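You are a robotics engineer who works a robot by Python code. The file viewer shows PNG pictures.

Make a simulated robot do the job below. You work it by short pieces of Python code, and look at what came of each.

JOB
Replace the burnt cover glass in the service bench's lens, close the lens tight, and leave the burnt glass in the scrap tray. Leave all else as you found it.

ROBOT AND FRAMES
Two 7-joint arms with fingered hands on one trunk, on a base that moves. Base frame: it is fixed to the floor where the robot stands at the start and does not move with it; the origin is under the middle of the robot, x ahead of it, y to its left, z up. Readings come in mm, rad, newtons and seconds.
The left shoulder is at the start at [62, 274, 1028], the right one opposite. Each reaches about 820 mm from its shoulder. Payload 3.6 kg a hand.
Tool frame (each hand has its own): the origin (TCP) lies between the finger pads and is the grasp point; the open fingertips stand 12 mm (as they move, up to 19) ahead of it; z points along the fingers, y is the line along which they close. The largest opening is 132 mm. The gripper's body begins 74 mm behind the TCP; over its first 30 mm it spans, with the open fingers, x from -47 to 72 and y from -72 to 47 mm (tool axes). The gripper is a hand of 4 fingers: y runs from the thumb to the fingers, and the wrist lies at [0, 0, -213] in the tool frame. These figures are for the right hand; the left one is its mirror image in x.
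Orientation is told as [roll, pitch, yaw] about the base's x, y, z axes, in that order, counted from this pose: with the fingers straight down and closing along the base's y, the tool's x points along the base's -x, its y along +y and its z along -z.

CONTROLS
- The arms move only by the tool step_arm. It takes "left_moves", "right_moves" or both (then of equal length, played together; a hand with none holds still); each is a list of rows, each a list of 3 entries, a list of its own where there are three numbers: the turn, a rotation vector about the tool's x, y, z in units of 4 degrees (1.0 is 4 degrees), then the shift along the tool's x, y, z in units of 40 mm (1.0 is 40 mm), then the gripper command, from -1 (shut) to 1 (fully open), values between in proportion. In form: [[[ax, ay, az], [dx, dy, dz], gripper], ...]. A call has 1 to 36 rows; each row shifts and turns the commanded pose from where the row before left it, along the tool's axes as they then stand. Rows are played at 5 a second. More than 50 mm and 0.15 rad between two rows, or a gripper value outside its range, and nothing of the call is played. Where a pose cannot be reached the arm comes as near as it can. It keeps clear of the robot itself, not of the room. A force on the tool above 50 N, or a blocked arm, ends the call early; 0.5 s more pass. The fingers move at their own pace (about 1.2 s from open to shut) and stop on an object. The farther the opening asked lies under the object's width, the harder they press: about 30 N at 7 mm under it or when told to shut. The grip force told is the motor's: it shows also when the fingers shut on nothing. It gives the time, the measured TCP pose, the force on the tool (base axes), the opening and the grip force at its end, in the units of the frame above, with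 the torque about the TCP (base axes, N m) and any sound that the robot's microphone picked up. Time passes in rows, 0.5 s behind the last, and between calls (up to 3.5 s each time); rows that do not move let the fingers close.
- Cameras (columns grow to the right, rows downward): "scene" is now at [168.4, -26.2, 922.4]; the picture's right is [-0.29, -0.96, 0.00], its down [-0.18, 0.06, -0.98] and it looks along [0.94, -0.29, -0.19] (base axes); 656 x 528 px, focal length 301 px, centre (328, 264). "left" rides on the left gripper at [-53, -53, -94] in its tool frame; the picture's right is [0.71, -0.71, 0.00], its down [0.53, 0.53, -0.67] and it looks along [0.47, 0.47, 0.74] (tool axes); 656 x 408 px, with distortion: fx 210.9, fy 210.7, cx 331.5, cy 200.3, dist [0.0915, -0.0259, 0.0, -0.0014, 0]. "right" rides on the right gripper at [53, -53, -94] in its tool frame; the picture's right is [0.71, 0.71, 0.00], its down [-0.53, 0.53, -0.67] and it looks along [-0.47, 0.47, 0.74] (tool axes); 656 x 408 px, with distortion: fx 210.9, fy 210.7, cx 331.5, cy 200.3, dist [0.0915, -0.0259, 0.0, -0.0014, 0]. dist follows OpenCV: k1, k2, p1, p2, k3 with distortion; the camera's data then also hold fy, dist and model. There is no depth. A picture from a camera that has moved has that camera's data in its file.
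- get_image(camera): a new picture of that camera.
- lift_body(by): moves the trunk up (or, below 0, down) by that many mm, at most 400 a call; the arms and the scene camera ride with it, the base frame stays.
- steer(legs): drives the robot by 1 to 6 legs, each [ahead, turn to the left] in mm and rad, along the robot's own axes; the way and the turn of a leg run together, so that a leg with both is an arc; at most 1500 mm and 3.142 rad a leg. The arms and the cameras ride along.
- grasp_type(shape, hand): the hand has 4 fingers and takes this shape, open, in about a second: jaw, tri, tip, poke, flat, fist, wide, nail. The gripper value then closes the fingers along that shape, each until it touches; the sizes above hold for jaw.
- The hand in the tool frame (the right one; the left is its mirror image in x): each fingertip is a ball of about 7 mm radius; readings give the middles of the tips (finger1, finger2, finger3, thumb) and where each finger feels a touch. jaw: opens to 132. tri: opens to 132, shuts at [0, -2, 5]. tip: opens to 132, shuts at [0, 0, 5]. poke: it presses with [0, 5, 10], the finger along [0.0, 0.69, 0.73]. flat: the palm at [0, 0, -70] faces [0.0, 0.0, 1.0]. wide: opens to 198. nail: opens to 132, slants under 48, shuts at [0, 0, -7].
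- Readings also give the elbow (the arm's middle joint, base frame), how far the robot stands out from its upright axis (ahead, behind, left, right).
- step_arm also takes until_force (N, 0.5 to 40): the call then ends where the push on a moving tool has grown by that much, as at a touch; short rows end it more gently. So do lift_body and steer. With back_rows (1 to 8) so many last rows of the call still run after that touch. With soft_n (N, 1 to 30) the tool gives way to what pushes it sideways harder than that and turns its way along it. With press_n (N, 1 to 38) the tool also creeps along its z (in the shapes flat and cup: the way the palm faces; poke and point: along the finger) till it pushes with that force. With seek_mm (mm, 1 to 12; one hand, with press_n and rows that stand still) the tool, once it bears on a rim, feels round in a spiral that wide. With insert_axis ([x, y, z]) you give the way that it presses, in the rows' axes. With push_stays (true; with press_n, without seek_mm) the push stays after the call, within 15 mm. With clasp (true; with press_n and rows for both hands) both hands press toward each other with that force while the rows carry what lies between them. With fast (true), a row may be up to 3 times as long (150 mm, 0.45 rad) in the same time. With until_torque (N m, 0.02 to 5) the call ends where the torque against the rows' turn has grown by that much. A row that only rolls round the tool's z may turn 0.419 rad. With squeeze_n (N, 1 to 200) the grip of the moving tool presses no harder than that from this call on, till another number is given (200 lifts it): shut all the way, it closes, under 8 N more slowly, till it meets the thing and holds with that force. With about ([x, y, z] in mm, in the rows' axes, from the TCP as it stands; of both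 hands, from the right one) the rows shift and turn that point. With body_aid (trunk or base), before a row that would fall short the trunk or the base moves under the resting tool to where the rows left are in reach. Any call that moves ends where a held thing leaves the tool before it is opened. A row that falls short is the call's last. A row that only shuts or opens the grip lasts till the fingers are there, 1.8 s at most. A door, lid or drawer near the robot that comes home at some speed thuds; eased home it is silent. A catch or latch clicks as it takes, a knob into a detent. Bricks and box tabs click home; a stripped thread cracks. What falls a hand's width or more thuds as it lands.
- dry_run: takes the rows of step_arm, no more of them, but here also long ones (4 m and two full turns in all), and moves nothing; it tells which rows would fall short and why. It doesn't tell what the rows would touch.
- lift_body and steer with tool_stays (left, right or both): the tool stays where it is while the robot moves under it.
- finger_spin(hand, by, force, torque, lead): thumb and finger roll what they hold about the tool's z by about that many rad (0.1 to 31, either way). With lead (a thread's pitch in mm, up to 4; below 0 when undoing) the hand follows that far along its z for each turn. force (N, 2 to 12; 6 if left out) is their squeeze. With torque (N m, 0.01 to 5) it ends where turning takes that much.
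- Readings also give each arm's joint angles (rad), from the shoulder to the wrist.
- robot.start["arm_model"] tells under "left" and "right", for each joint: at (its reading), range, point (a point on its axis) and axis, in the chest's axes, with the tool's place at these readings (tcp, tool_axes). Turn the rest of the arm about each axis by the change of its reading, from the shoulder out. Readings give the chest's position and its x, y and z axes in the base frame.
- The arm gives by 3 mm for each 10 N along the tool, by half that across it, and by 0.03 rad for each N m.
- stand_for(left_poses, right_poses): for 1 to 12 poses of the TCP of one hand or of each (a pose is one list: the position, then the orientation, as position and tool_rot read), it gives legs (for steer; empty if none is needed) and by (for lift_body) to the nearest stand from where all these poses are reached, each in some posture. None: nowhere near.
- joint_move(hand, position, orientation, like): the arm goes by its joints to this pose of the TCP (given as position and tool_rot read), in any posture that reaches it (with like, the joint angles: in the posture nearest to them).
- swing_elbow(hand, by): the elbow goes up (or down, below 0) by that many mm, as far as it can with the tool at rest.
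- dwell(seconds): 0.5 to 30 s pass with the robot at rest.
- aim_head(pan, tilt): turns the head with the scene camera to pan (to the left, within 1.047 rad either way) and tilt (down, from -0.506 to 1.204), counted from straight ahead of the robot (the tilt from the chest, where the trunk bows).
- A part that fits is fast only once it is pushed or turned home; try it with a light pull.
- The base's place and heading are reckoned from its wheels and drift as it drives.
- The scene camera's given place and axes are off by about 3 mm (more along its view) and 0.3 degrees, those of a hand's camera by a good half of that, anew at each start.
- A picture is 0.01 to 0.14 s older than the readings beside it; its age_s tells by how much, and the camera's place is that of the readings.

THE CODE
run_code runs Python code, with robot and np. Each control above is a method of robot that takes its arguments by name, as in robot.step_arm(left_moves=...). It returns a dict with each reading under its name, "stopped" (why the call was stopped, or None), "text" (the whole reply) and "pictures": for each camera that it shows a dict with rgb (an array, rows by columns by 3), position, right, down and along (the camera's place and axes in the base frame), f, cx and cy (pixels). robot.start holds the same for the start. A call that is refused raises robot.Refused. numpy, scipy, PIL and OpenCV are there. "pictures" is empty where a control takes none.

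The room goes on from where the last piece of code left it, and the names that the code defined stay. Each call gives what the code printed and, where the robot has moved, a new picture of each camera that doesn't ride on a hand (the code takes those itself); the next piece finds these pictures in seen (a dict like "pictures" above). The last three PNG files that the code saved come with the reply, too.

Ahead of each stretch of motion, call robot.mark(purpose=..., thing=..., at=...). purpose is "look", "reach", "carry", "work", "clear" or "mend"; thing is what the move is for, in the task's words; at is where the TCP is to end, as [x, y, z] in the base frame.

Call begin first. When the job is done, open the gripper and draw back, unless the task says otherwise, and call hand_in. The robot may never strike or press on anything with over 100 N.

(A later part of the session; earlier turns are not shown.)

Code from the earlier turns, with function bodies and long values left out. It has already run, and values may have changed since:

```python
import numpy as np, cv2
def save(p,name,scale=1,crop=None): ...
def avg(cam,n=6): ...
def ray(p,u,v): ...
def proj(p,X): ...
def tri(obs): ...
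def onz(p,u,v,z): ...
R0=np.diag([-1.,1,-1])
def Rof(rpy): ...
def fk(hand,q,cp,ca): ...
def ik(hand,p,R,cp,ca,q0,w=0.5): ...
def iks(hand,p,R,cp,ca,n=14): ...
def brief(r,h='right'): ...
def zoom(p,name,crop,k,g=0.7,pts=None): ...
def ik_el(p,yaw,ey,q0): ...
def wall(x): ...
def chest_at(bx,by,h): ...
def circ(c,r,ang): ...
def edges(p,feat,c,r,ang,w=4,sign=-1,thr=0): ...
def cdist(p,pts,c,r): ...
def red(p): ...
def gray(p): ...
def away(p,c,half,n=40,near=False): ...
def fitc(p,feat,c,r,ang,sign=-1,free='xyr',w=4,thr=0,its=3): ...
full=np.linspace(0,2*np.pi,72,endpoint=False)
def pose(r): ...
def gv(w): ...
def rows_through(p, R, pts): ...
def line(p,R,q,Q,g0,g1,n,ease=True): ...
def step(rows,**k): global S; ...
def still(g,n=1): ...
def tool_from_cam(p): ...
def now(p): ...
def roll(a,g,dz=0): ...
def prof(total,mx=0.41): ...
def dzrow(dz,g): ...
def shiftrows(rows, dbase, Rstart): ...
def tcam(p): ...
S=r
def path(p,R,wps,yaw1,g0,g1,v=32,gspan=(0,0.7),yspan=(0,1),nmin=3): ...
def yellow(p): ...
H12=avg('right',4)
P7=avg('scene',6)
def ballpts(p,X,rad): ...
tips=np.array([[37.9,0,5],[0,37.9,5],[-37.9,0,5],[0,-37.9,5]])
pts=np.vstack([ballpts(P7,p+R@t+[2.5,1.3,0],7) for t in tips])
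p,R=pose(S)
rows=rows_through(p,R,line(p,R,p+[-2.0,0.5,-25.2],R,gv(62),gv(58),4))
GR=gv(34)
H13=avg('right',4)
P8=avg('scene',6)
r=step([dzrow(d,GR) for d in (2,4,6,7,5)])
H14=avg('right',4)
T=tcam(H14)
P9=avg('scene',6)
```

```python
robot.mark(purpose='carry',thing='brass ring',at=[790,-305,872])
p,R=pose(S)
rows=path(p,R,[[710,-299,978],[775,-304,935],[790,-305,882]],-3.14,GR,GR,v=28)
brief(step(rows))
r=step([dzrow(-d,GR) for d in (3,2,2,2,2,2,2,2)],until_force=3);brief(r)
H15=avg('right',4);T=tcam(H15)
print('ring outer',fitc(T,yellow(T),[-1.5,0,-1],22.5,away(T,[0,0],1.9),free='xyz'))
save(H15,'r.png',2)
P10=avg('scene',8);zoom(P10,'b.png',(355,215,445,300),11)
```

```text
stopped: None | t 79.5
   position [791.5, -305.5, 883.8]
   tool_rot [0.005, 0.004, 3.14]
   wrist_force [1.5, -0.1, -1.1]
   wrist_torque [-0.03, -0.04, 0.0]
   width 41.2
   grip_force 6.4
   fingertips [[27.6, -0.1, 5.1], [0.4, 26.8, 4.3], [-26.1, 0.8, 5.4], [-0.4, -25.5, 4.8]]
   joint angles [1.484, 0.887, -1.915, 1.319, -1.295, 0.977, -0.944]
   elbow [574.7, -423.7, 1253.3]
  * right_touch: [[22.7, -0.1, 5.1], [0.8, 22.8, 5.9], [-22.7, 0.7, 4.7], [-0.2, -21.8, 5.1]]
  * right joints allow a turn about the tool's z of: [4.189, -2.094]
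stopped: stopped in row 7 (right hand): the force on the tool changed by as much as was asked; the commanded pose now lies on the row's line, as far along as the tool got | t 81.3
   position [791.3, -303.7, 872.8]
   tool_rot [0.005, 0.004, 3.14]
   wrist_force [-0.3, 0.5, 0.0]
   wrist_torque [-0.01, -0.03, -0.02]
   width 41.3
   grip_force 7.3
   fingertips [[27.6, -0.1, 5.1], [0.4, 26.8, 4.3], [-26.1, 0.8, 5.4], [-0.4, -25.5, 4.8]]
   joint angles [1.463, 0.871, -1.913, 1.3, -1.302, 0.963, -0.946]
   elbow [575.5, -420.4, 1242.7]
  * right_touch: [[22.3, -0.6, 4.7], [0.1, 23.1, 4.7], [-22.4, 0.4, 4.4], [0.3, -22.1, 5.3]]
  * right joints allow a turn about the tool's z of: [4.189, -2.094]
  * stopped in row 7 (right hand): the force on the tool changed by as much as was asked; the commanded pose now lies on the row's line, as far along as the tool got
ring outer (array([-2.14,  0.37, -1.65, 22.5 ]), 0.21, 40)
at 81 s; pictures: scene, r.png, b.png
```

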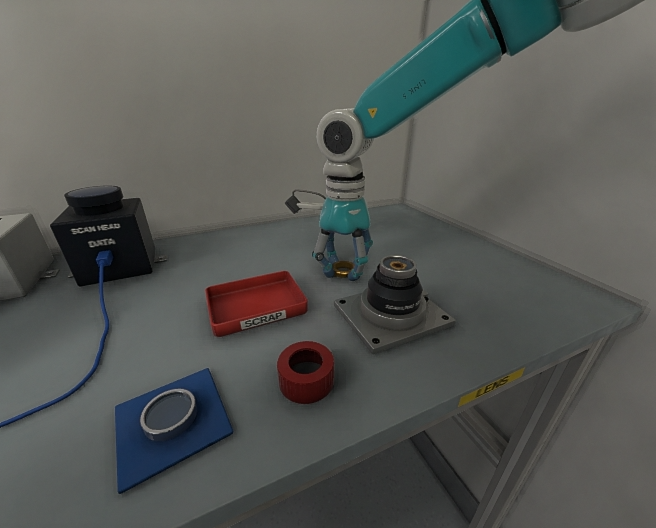

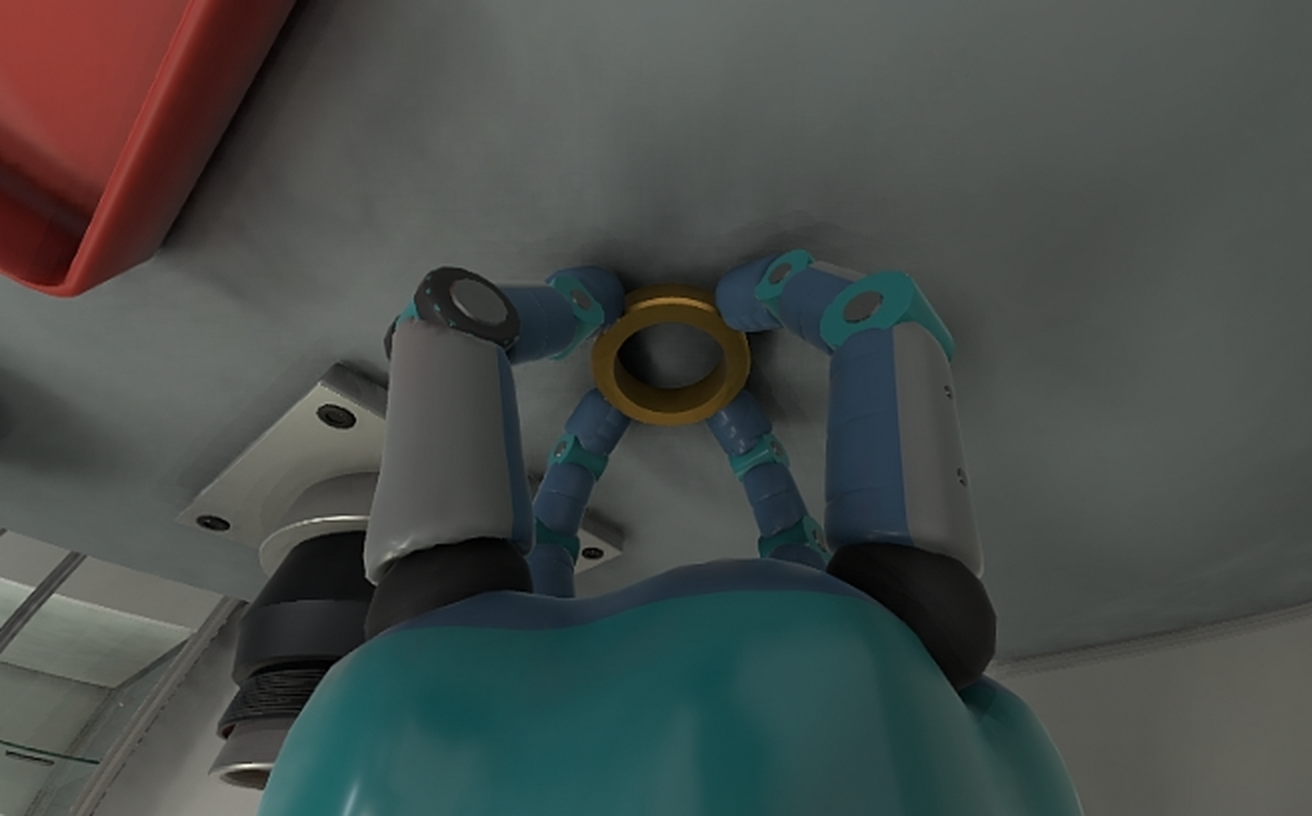

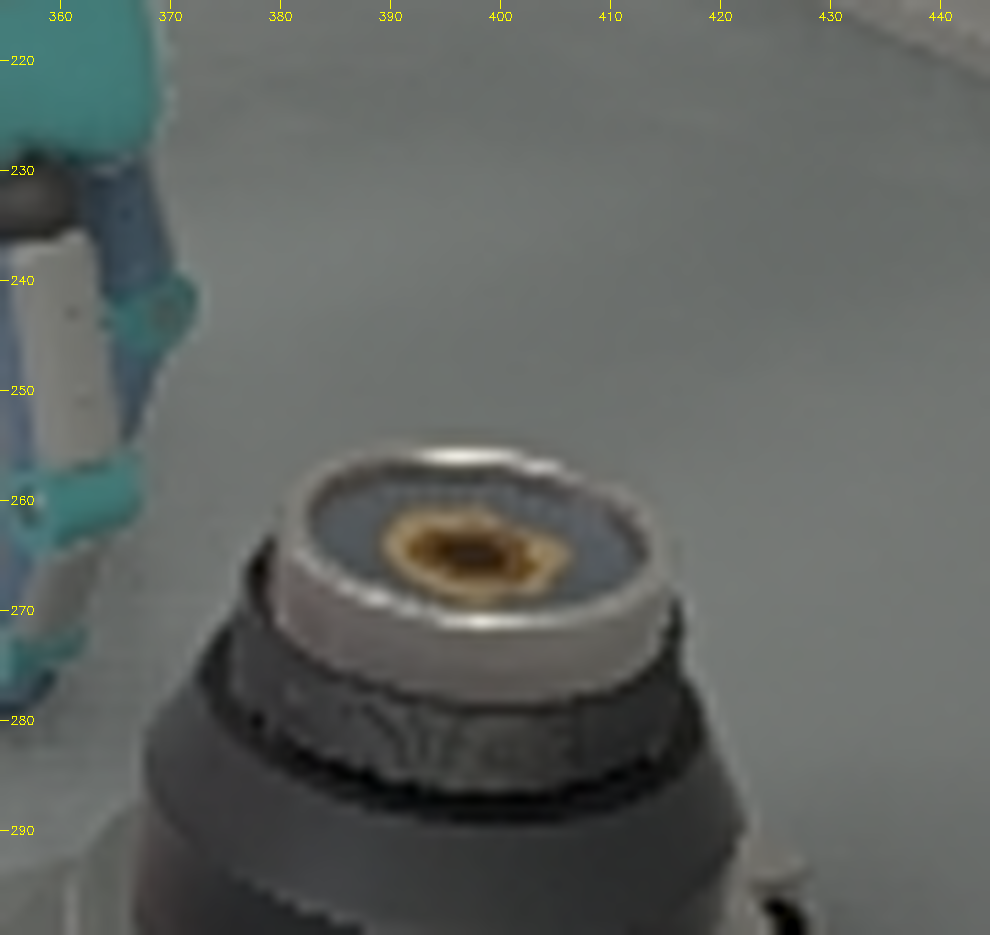

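```python
RINGXY=np.array([791.4,-304.6])
O=gv(58)
robot.mark(purpose='clear',thing='brass ring',at=[790,-304,890])
r=step(still(O,1)+still(O,1))
H16=avg('right',3);T=tcam(H16)
print('ring on bench',fitc(T,yellow(T),[-1.5,0,-2],22.5,away(T,[0,0],1.9),free='xyz'),S['right_position'])
robot.mark(purpose='reach',thing='burnt glass',at=[654.5,-294.6,966])
p,R=pose(S)
rows=path(p,R,[[790,-304,900],[765,-302,955],[700,-297,982],[654.5,-294.6,968]],-3.14,O,O,v=30)
brief(step(rows))
H17=avg('right',4);T=tcam(H17)
print('glass outer',fitc(T,gray(T),[-1.5,0,-24],22.5,full,sign=0,free='xyz',w=3))
print('glass inner',fitc(T,gray(T),[-1.5,0,-24],19.6,away(T,[0,0],1.9),sign=1,free='xyz'))
zoom(H17,'a.png',(245,80,425,240),6)
```

```text
ring on bench (array([-2.15, -0.5 , -0.71, 22.5 ]), 0.2, 40) [789.9, -304.5, 871.9]
stopped: None | t 85.4
   position [655.2, -295.4, 968.2]
   tool_rot [0.002, -0.001, 3.14]
   wrist_force [-0.4, -1.3, 0.1]
   wrist_torque [0.02, -0.03, -0.02]
   width 57.0
   grip_force 0.1
   fingertips [[35.6, 0.9, 6.2], [-0.1, 35.7, 5.2], [-35.3, 0.5, 6.2], [0.1, -36.7, 5.6]]
   joint angles [1.702, 1.255, -1.965, 2.058, -1.494, 1.014, -0.527]
   elbow [501.7, -491.6, 1332.2]
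  * right joints allow a turn about the tool's z of: [3.491, -2.443]
glass outer (array([ -1.75,  -0.13, -23.05,  22.5 ]), 0.46, 72)
glass inner (array([ -1.48,  -0.14, -24.37,  19.6 ]), 0.29, 40)
at 85 s; pictures: scene, a.png
```

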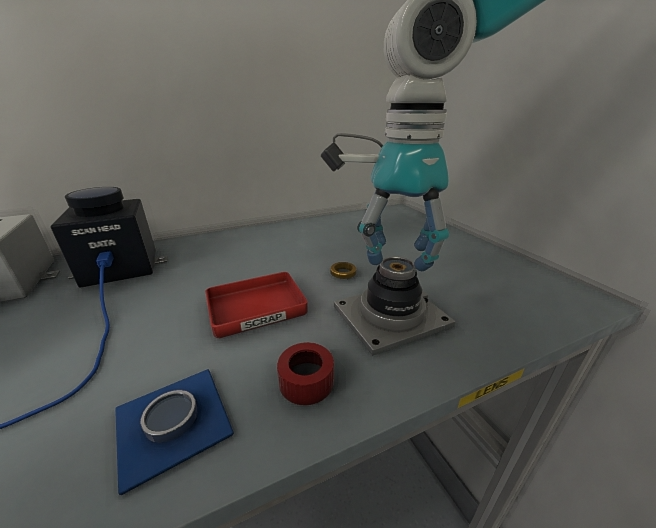

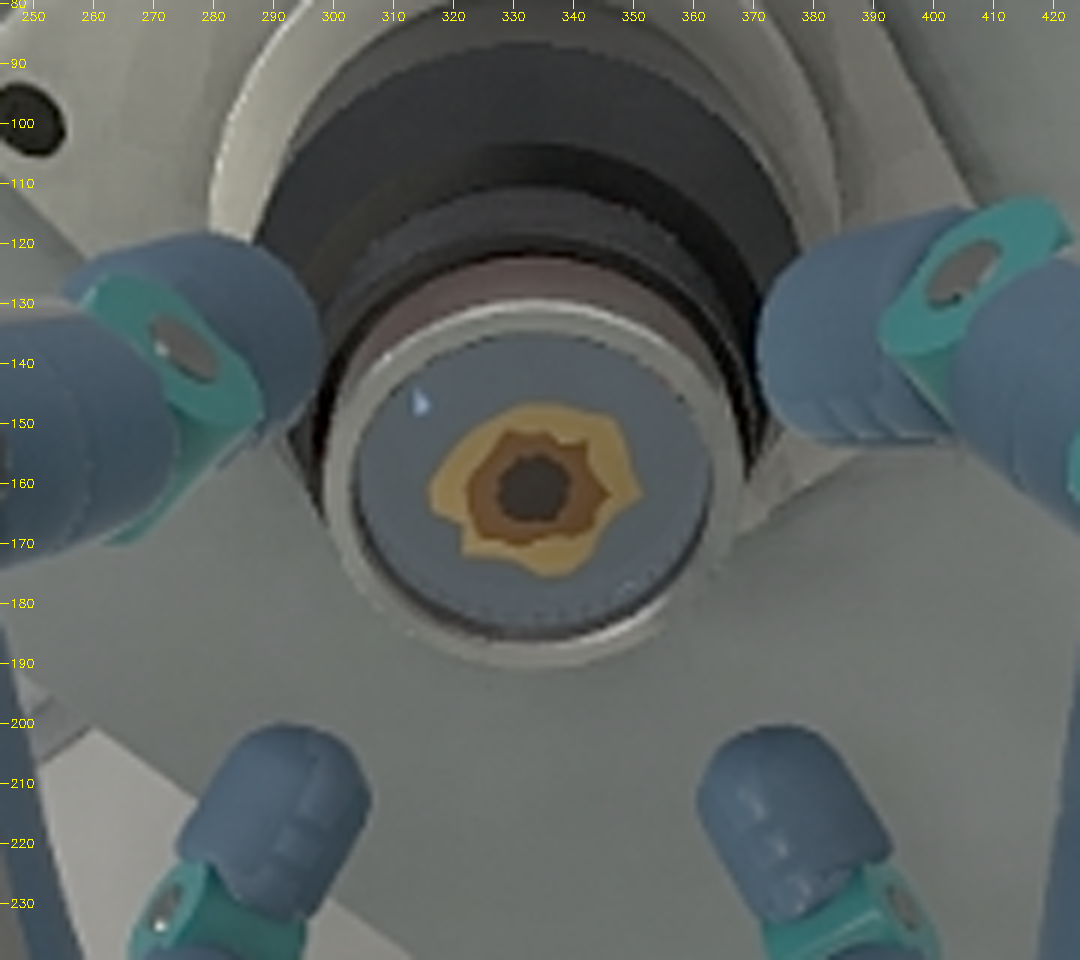

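```python
robot.mark(purpose='reach',thing='burnt glass',at=[655,-295,945.3])
p,R=pose(S)
rows=rows_through(p,R,line(p,R,p+[0.1,0.3,-22.8],R,O,O,4))
r=step(rows+still(O,1)+still(GR,1),squeeze_n=7);brief(r)
H18=avg('right',6);T=tcam(H18);S18=S
print('glass outer',fitc(T,gray(T),[-1.5,0,-1],22.5,full,sign=0,free='xyz',w=3))
print('glass inner',fitc(T,gray(T),[-1.5,0,-1],19.6,away(T,[0,0],1.9),sign=1,free='xyz'))
zoom(H18,'a.png',(245,80,425,240),6)
P11=avg('scene',6);zoom(P11,'b.png',(355,225,445,300),11)
```

```text
stopped: None | t 87.4
   position [653.8, -294.2, 945.6]
   tool_rot [0.002, 0.001, 3.14]
   wrist_force [1.3, -0.8, 4.2]
   wrist_torque [-0.02, -0.05, 0.02]
   width 42.7
   grip_force 6.2
   fingertips [[26.7, -0.2, 4.5], [0.1, 27.0, 3.6], [-27.1, 0.7, 5.1], [0.1, -26.4, 5.1]]
   joint angles [1.688, 1.223, -2.009, 2.046, -1.525, 0.962, -0.508]
   elbow [512.2, -487.0, 1321.3]
  * right_mean force: [-0.05, -0.08, 1.03]
  * right_touch: [[24.2, 0.4, 6.8], [0.0, 22.9, 6.3], [-23.0, 0.0, 6.1], [-0.9, -23.1, 5.8]]
  * right joints allow a turn about the tool's z of: [3.491, -2.443]
glass outer (array([-2.33, -0.22,  0.49, 22.5 ]), 0.54, 72)
glass inner (array([-1.91, -0.35, -0.33, 19.6 ]), 0.46, 40)
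at 87 s; pictures: scene, a.png, b.png
```

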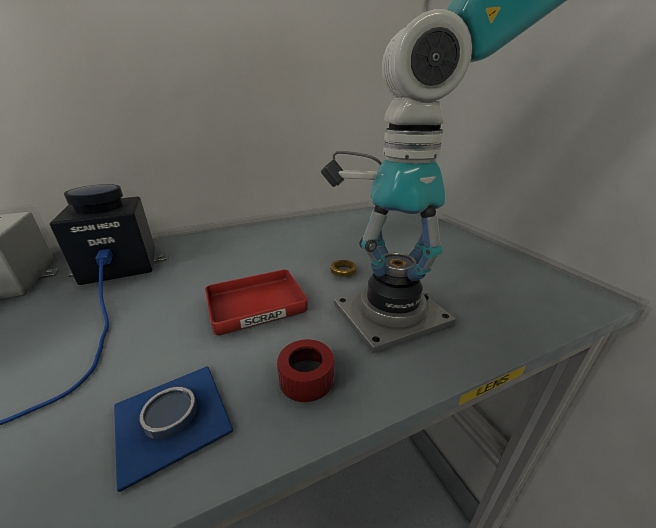

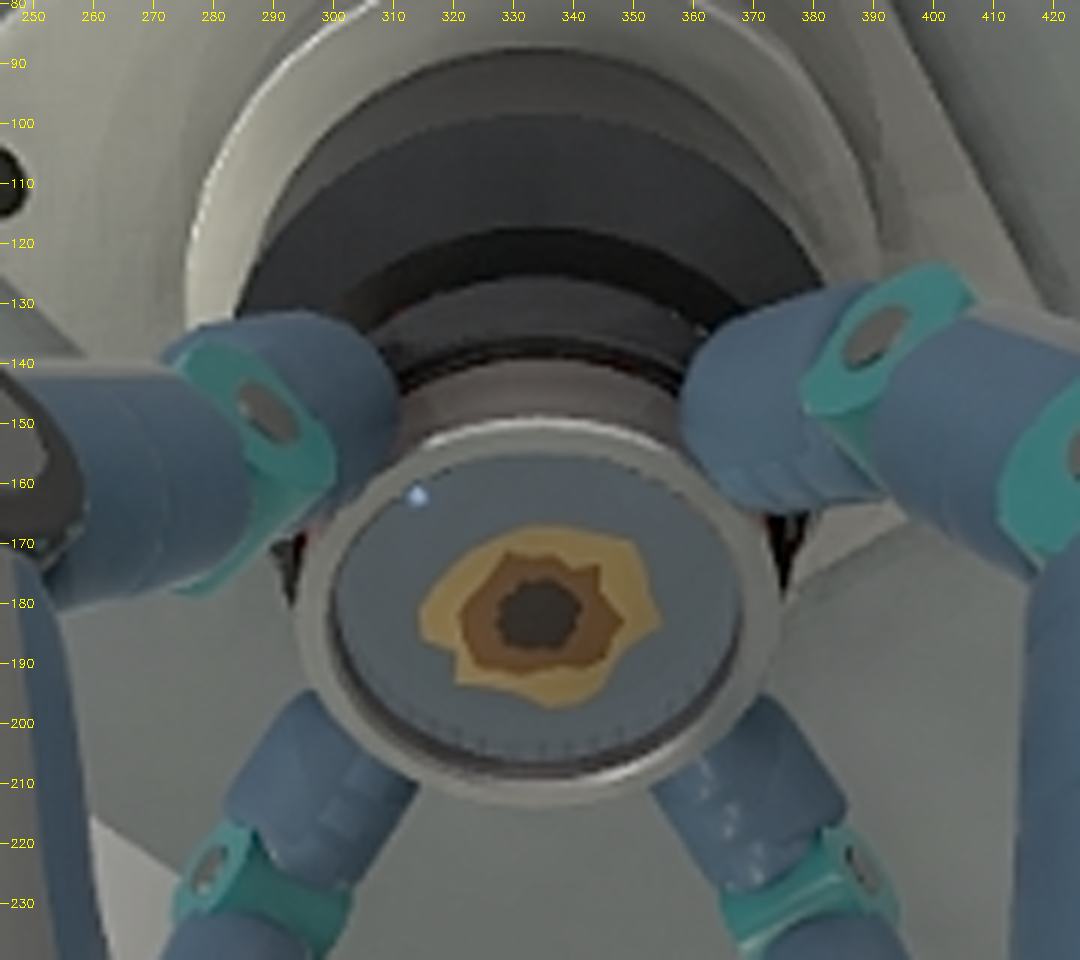

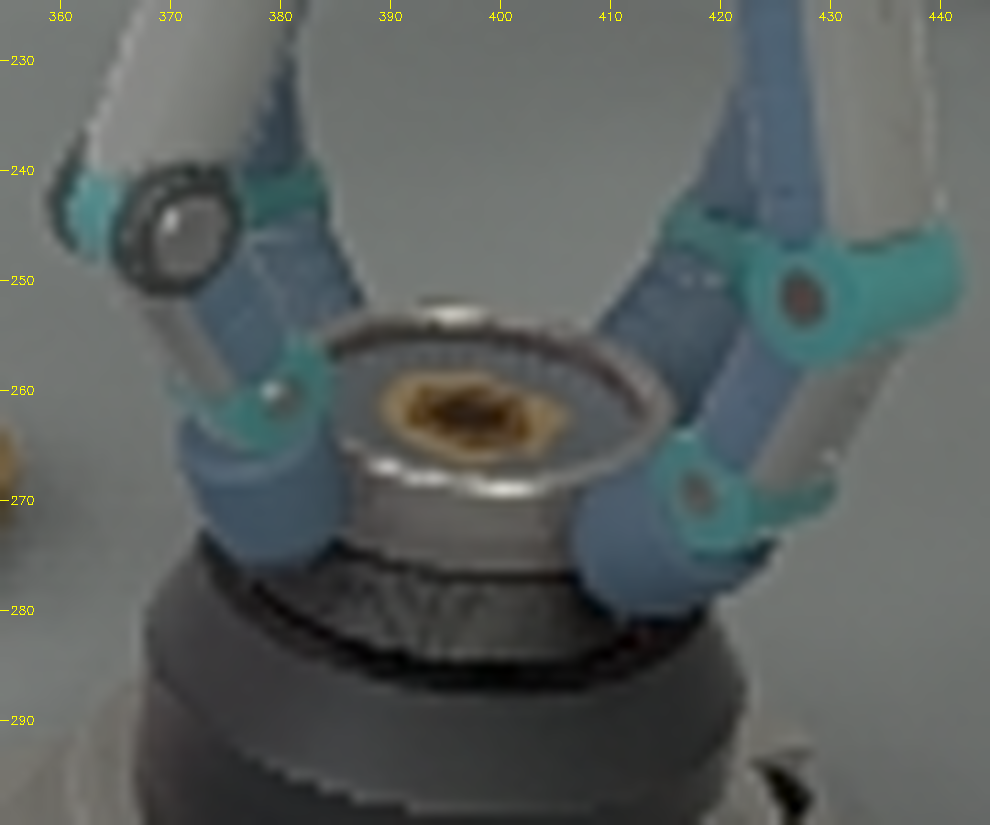

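```python
robot.mark(purpose='carry',thing='burnt glass',at=[654.5,-294.6,972])
r=step([dzrow(d,GR) for d in (2,4,6,8,6)]);brief(r)
H19=avg('right',6);T=tcam(H19);S19=S
print('glass outer',fitc(T,gray(T),[-1.5,0,-1],22.5,full,sign=0,free='xyz',w=3))
print('glass inner',fitc(T,gray(T),[-1.5,0,-1],19.6,away(T,[0,0],1.9),sign=1,free='xyz'))
zoom(H19,'a.png',(245,80,425,240),6)
P12=avg('scene',6);zoom(P12,'b.png',(355,215,445,300),11)
for uv in [(205.5,289),(289,272),(308,300),(214,325)]: print('tray',onz(P12,*uv,877))
```

```text
stopped: None | t 88.7
   position [654.9, -295.3, 971.1]
   tool_rot [0.002, -0.001, 3.142]
   wrist_force [-0.8, -0.8, -0.2]
   wrist_torque [0.01, 0.03, 0.01]
   width 40.2
   grip_force 7.2
   fingertips [[26.7, -0.2, 4.5], [0.2, 27.1, 4.7], [-25.9, 0.3, 5.9], [-0.5, -26.0, 4.2]]
   joint angles [1.733, 1.26, -1.983, 2.065, -1.473, 1.016, -0.536]
   elbow [503.5, -491.9, 1334.1]
  * right_touch: [[23.1, -0.2, 5.4], [-0.2, 22.9, 4.8], [-22.0, -0.5, 5.2], [0.3, -22.9, 4.5]]
  * right joints allow a turn about the tool's z of: [3.491, -2.443]
glass outer (array([-2.35, -0.15,  0.12, 22.5 ]), 0.58, 72)
glass inner (array([-1.57, -0.05, -1.03, 19.6 ]), 0.42, 40)
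tray [830.06 -80.44 877.  ]
tray [ 811.34 -208.48  877.  ]
tray [ 725.43 -198.03  877.  ]
tray [739.29 -71.85 877.  ]
at 89 s; pictures: scene, a.png, b.png
```

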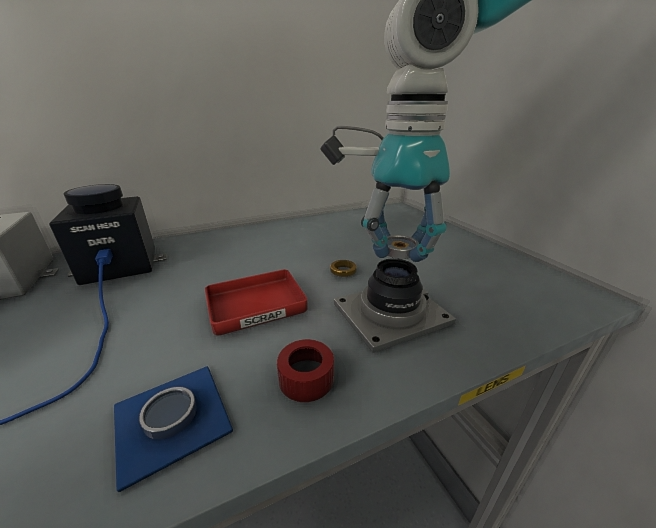

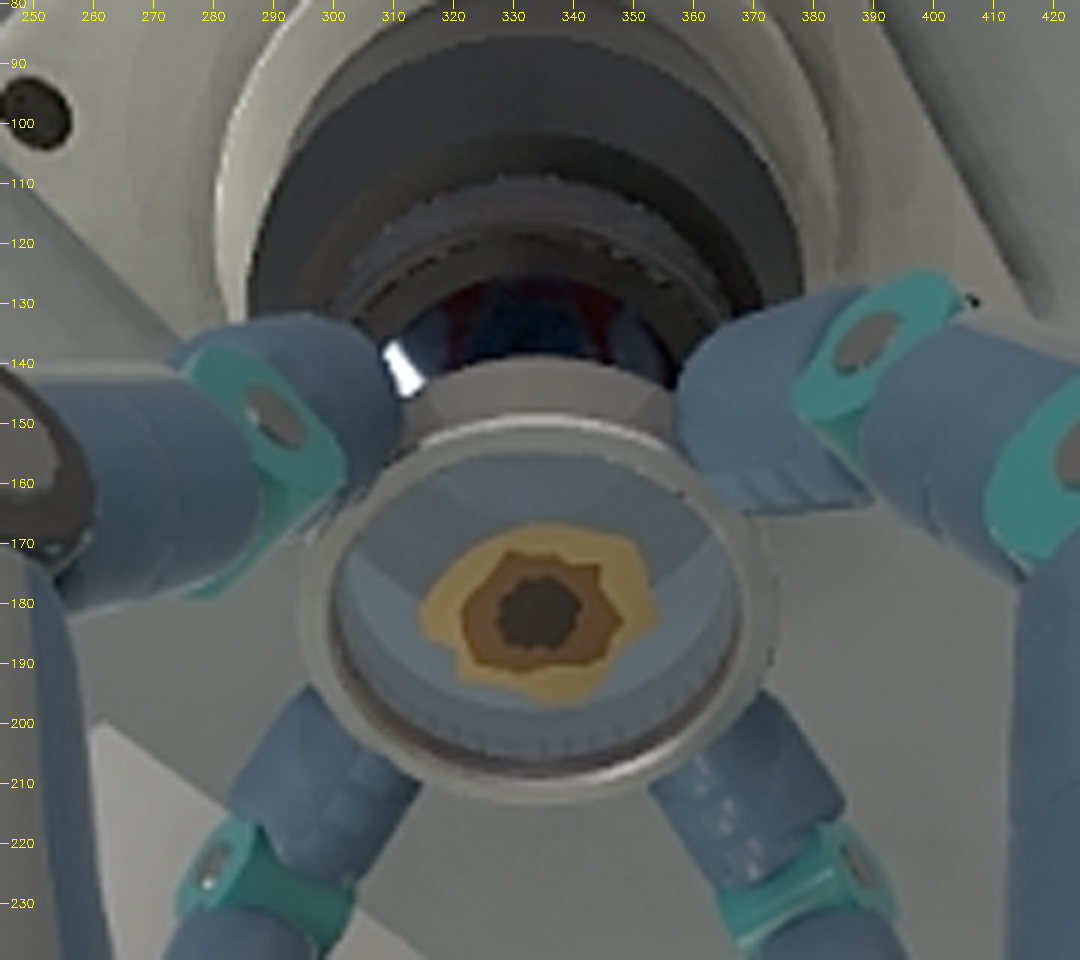

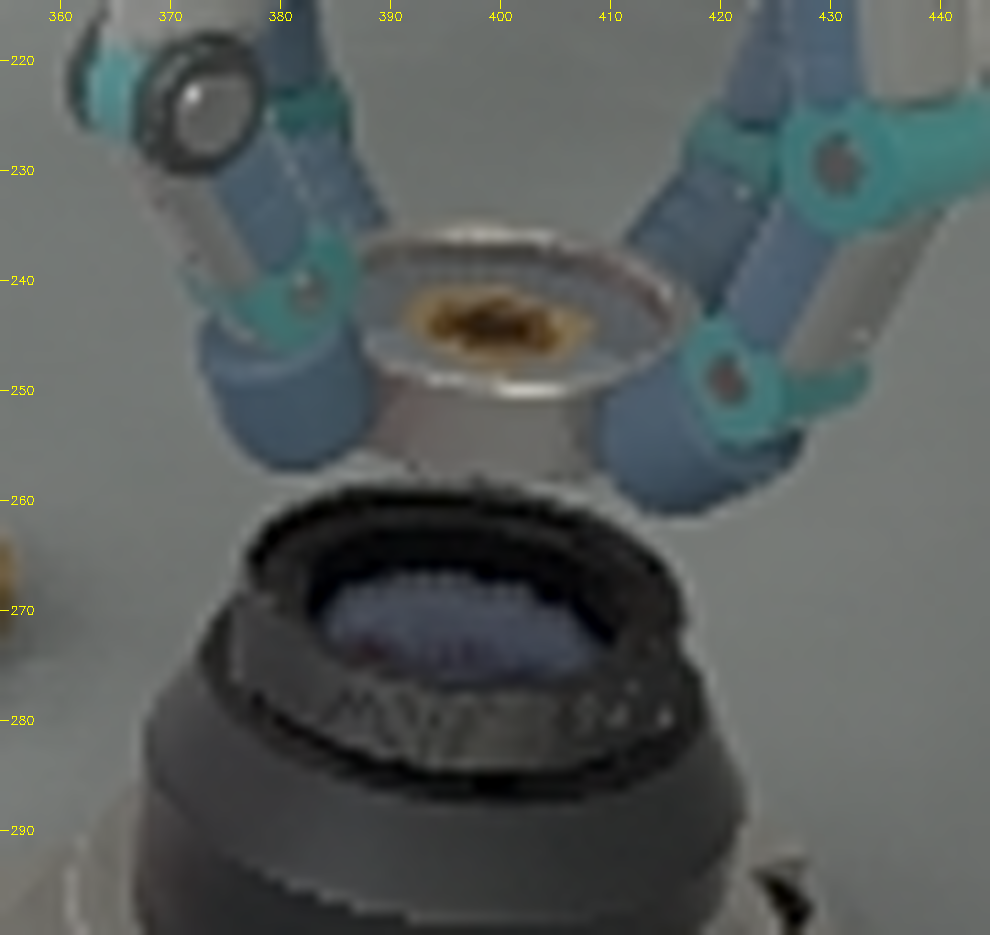

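```python
robot.mark(purpose='carry',thing='burnt glass',at=[775,-140.5,875])
p,R=pose(S)
rows=path(p,R,[[700,-238,972],[760,-160,935],[775,-140.5,897]],-2.48,GR,GR,v=30)
brief(step(rows))
H20=avg('right',3);save(H20,'r.png',2)
```

```text
stopped: None | t 91.0
   position [775.2, -138.9, 894.6]
   tool_rot [-0.002, 0.005, -2.478]
   wrist_force [-0.2, 0.4, -0.9]
   wrist_torque [0.03, -0.02, 0.02]
   width 40.2
   grip_force 6.8
   fingertips [[26.7, -0.2, 4.5], [0.2, 27.1, 4.7], [-25.9, 0.3, 5.9], [-0.5, -26.0, 4.2]]
   joint angles [1.538, 0.597, -1.813, 1.339, -1.382, 1.052, -1.25]
   elbow [606.2, -333.5, 1245.3]
  * right_touch: [[22.8, 0.4, 5.1], [0.0, 22.9, 4.9], [-22.1, -0.4, 5.0], [0.3, -21.6, 4.3]]
  * right joints allow a turn about the tool's z of: [4.712, -1.745]
at 91 s; pictures: scene, r.png
```

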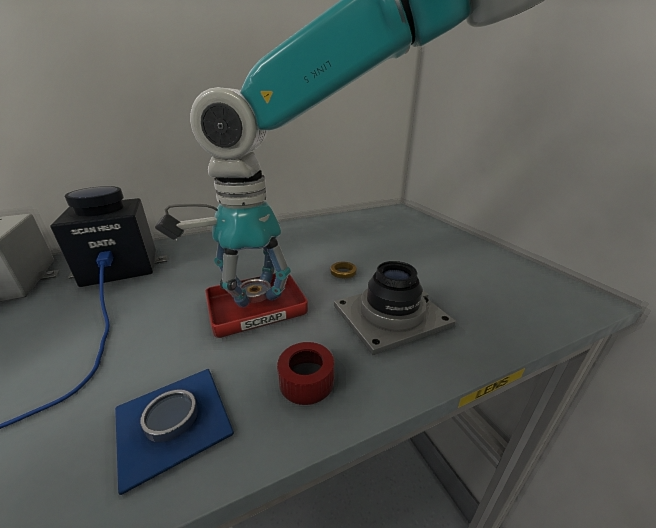

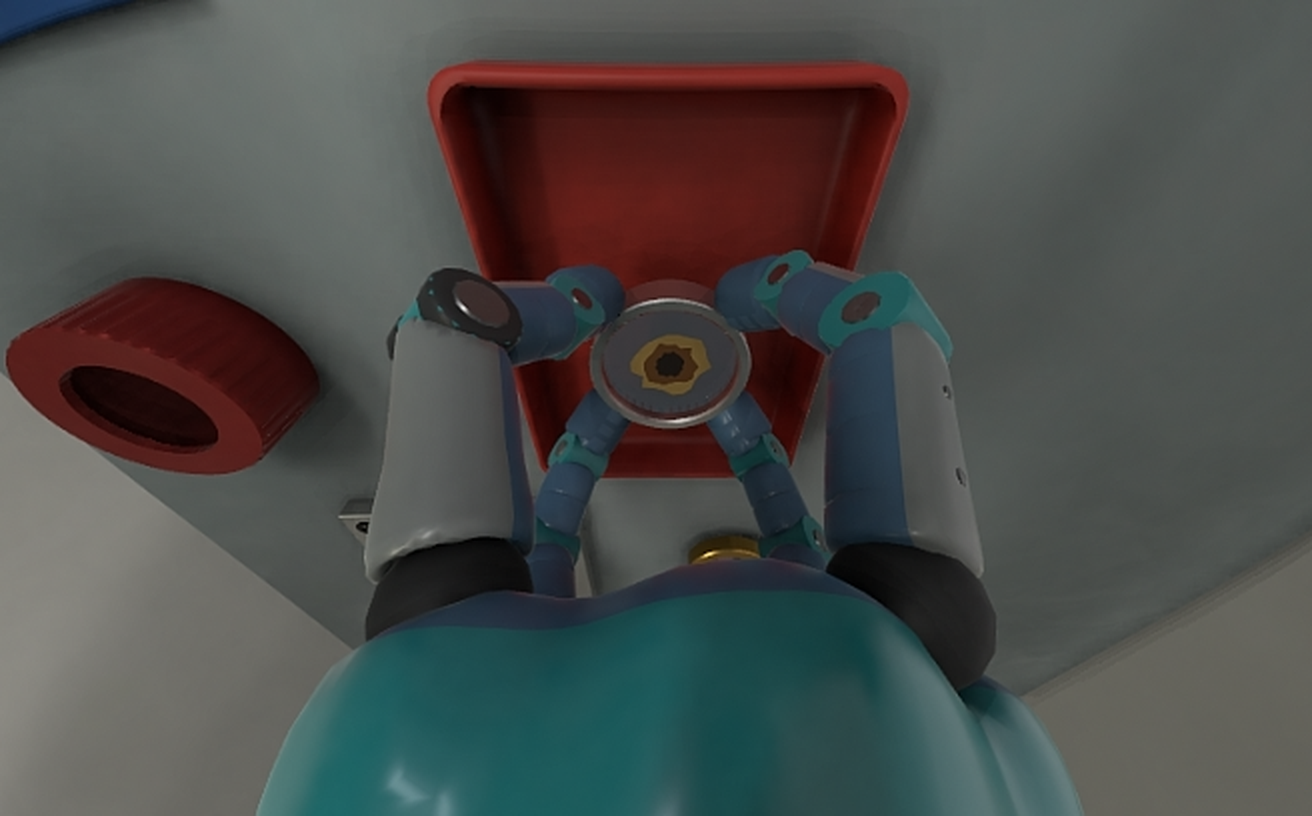

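```python
r=step([dzrow(-d,GR) for d in (5,5,4,2,2,2,2,2,2)],until_force=3);brief(r)
assert r['stopped'] and 870<r['right_position'][2]<882
O=gv(56)
robot.mark(purpose='clear',thing='burnt glass',at=[775,-139,905])
r=step(still(O,1))
robot.mark(purpose='reach',thing='new glass',at=[642.5,-8.3,900])
p,R=pose(S)
rows=path(p,R,[[775,-139,905],[740,-104,935],[665,-31,928],[642.5,-8.3,900]],-3.14,O,gv(60),v=30,gspan=(0.3,0.8),yspan=(0.15,1))
brief(step(rows))
H21=avg('right',6);T=tcam(H21)
print('glass outer',fitc(T,gray(T),[-1.5,0,-24],22.5,full,sign=-1,free='xyz',w=5))
print('glass inner',fitc(T,gray(T),[-1.5,0,-24],19.6,away(T,[0,0],1.9),sign=1,free='xyz'))
zoom(H21,'a.png',(245,80,425,240),6)
```

```text
stopped: stopped in row 8 (right hand): the force on the tool changed by as much as was asked; the commanded pose now lies on the row's line, as far along as the tool got | t 93.1
   position [773.6, -141.6, 876.4]
   tool_rot [-0.001, 0.008, -2.475]
   wrist_force [-0.1, 0.3, 0.4]
   wrist_torque [-0.01, 0.01, 0.0]
   width 40.1
   grip_force 7.0
   fingertips [[26.7, -0.2, 4.5], [0.2, 27.1, 4.7], [-25.9, 0.3, 5.9], [-0.5, -26.0, 4.2]]
   joint angles [1.506, 0.581, -1.822, 1.316, -1.4, 1.028, -1.255]
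   elbow [610.0, -333.3, 1231.4]
  * right_touch: [[22.8, 0.2, 4.8], [0.2, 23.1, 4.7], [-22.9, 1.0, 6.0], [-0.3, -21.7, 5.1]]
  * right joints allow a turn about the tool's z of: [4.712, -1.745]
  * stopped in row 8 (right hand): the force on the tool changed by as much as was asked; the commanded pose now lies on the row's line, as far along as the tool got
stopped: None | t 96.9
   position [640.9, -7.0, 902.9]
   tool_rot [0.004, -0.003, -3.137]
   wrist_force [-0.3, 0.7, 0.0]
   wrist_torque [-0.01, -0.01, 0.01]
   width 59.2
   grip_force 0.1
   fingertips [[36.4, -0.4, 4.9], [0.2, 37.7, 5.0], [-36.0, 0.1, 5.4], [0.1, -36.1, 5.1]]
   joint angles [1.702, 0.354, -1.855, 1.66, -1.468, 0.99, 0.002]
   elbow [614.6, -250.0, 1275.1]
  * right joints allow a turn about the tool's z of: [3.142, -2.967]
glass outer (array([ -1.13,   0.85, -24.8 ,  22.5 ]), 0.27, 72)
glass inner (array([ -0.6 ,   1.28, -26.86,  19.6 ]), 0.21, 40)
at 97 s; pictures: scene, a.png
```

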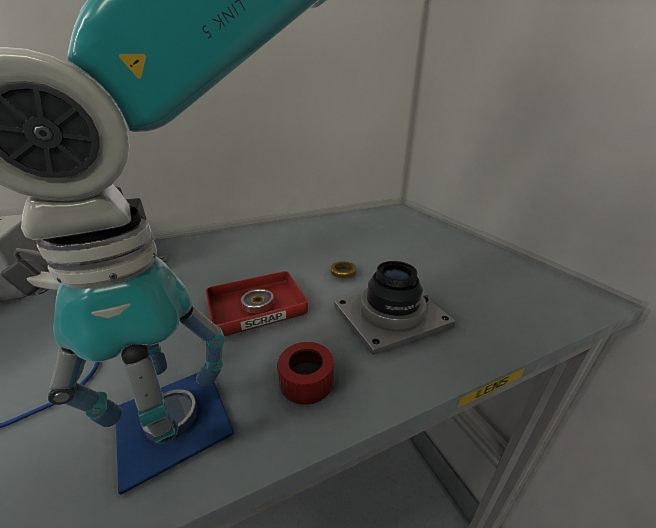

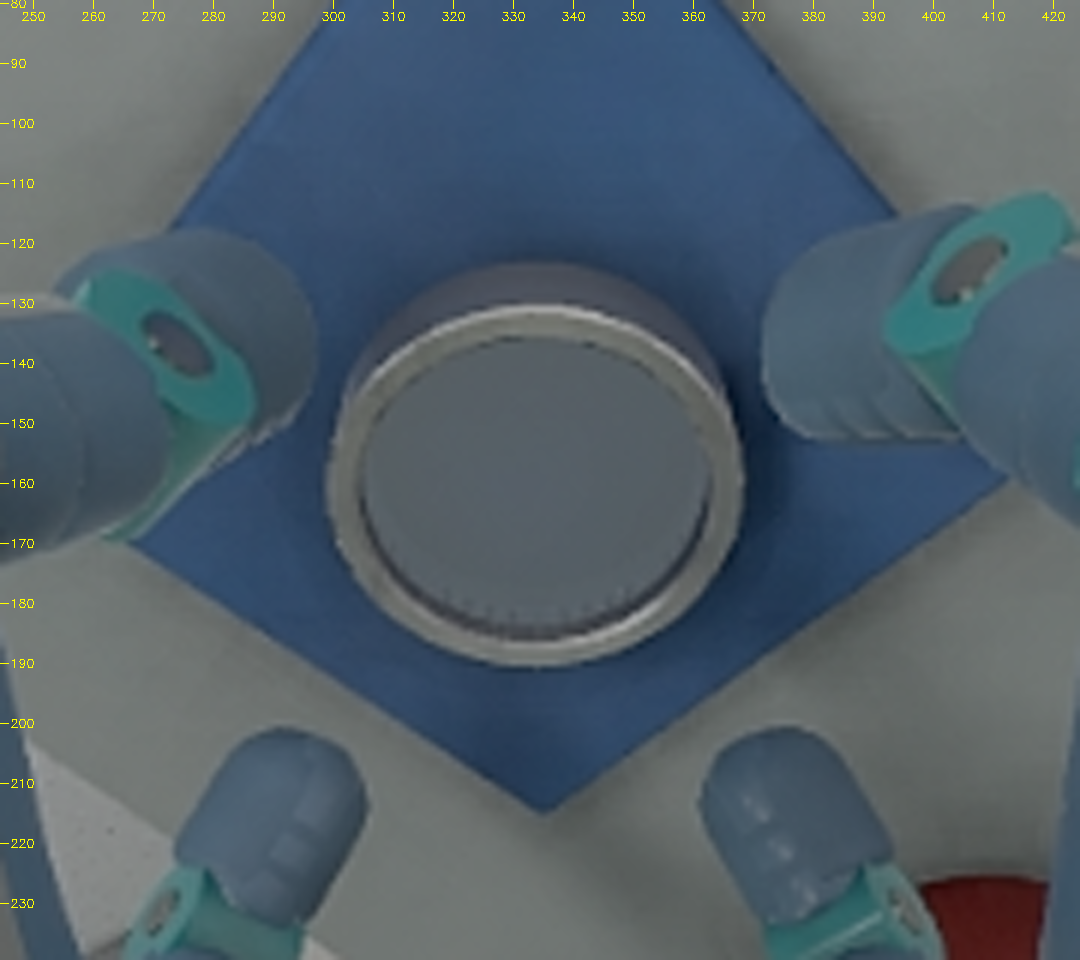

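```python
robot.mark(purpose='reach',thing='new glass',at=[640.5,-8,878])
p,R=pose(S)
rows=rows_through(p,R,line(p,R,p+[-0.8,-0.8,-23.6],R,gv(60),gv(57),4))
r=step(rows+still(gv(57),1)+still(GR,1),squeeze_n=7);brief(r)
H22=avg('right',6);T=tcam(H22)
print('glass outer',fitc(T,gray(T),[-1.5,0,-1],22.5,full,sign=0,free='xyz',w=3))
print('glass inner',fitc(T,gray(T),[-1.5,0,-1],19.6,away(T,[0,0],1.9),sign=1,free='xyz'))
zoom(H22,'a.png',(245,80,425,240),6)
```

```text
stopped: None | t 98.8
   position [641.4, -7.0, 877.0]
   tool_rot [0.003, -0.003, -3.137]
   wrist_force [-0.9, -0.1, -0.5]
   wrist_torque [0.0, -0.04, 0.02]
   width 43.5
   grip_force 6.9
   fingertips [[27.1, 0.2, 5.0], [0.0, 27.4, 6.0], [-26.8, 0.4, 4.2], [-0.1, -26.8, 4.6]]
   joint angles [1.656, 0.326, -1.881, 1.62, -1.504, 0.962, -0.002]
   elbow [613.7, -240.8, 1256.2]
  * right_mean force: [0.36, -0.11, 0.81]
  * right_touch: [[22.9, -0.5, 4.6], [0.5, 23.8, 4.8], [-22.9, 0.2, 4.3], [-0.9, -22.8, 4.9]]
  * right joints allow a turn about the tool's z of: [3.142, -2.967]
glass outer (array([-1.85, -0.05, -0.1 , 22.5 ]), 0.48, 72)
glass inner (array([-0.87,  0.84, -2.41, 19.6 ]), 0.28, 40)
at 99 s; pictures: scene, a.png
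```

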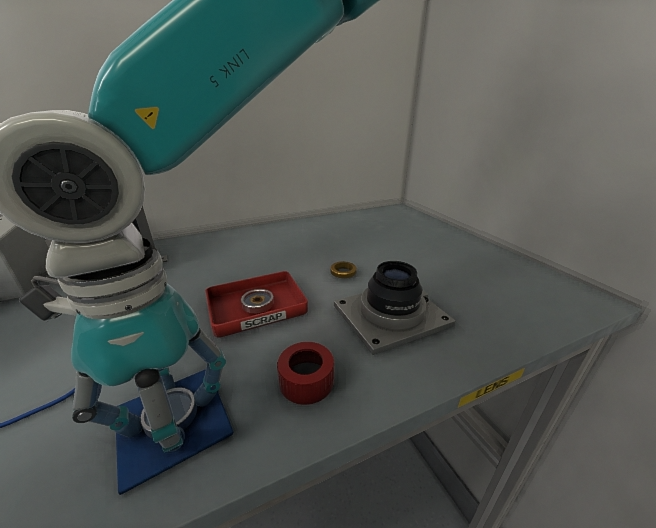

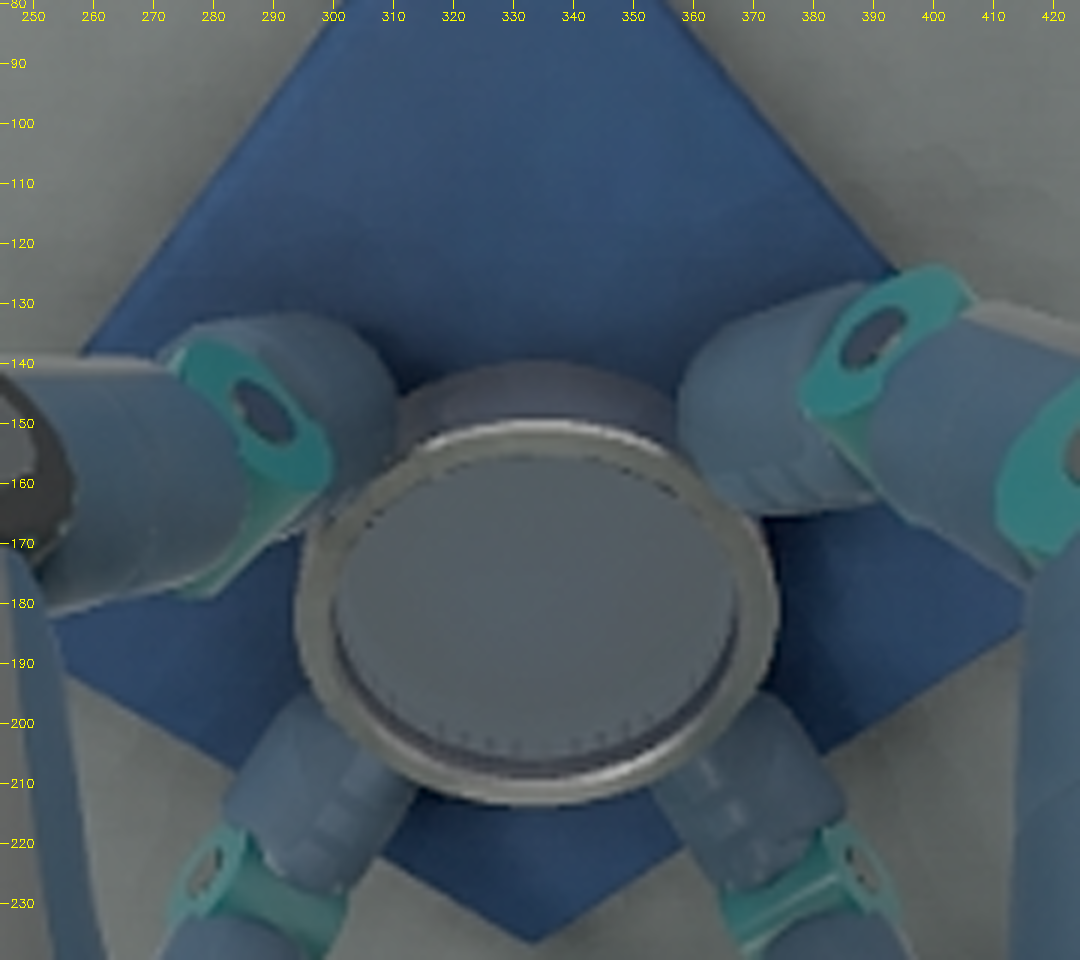

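```python
robot.mark(purpose='carry',thing='new glass',at=[654.6,-294.8,955])
p,R=pose(S)
rows=path(p,R,[[641.5,-9,905],[645,-70,955],[651,-220,975],[654.6,-290,968],[654.6,-294.8,955]],-3.1416,GR,GR,v=28)
brief(step(rows+still(GR,1)))
H23=avg('right',6);T=tcam(H23);print(now(H23))
print('glass outer',fitc(T,gray(T),[-1.5,0,-1],22.5,full,sign=0,free='xyz',w=3))
zoom(H23,'a.png',(245,60,425,240),6)
P13=avg('scene',6);zoom(P13,'b.png',(355,215,445,300),11)
```

```text
stopped: None | t 102.2
   position [656.0, -296.9, 953.0]
   tool_rot [0.001, -0.004, 3.138]
   wrist_force [-0.5, -0.3, -0.2]
   wrist_torque [0.0, 0.02, 0.0]
   width 43.4
   grip_force 7.2
   fingertips [[27.1, 0.2, 5.0], [0.0, 27.4, 6.0], [-26.8, 0.4, 4.2], [-0.1, -26.8, 4.6]]
   joint angles [1.698, 1.234, -2.011, 2.044, -1.506, 0.969, -0.525]
   elbow [510.9, -489.2, 1327.9]
  * right_touch: [[22.2, -1.4, 4.9], [0.9, 22.8, 5.5], [-22.9, 1.5, 3.8], [-1.0, -23.3, 3.9]]
  * right joints allow a turn about the tool's z of: [3.491, -2.443]
(array([ 657.16, -298.54,  951.7 ]), [0.0019, 0.0001, 3.1368])
glass outer (array([-1.95, -0.16, -0.15, 22.5 ]), 0.61, 72)
at 102 s; pictures: scene, a.png, b.png
```

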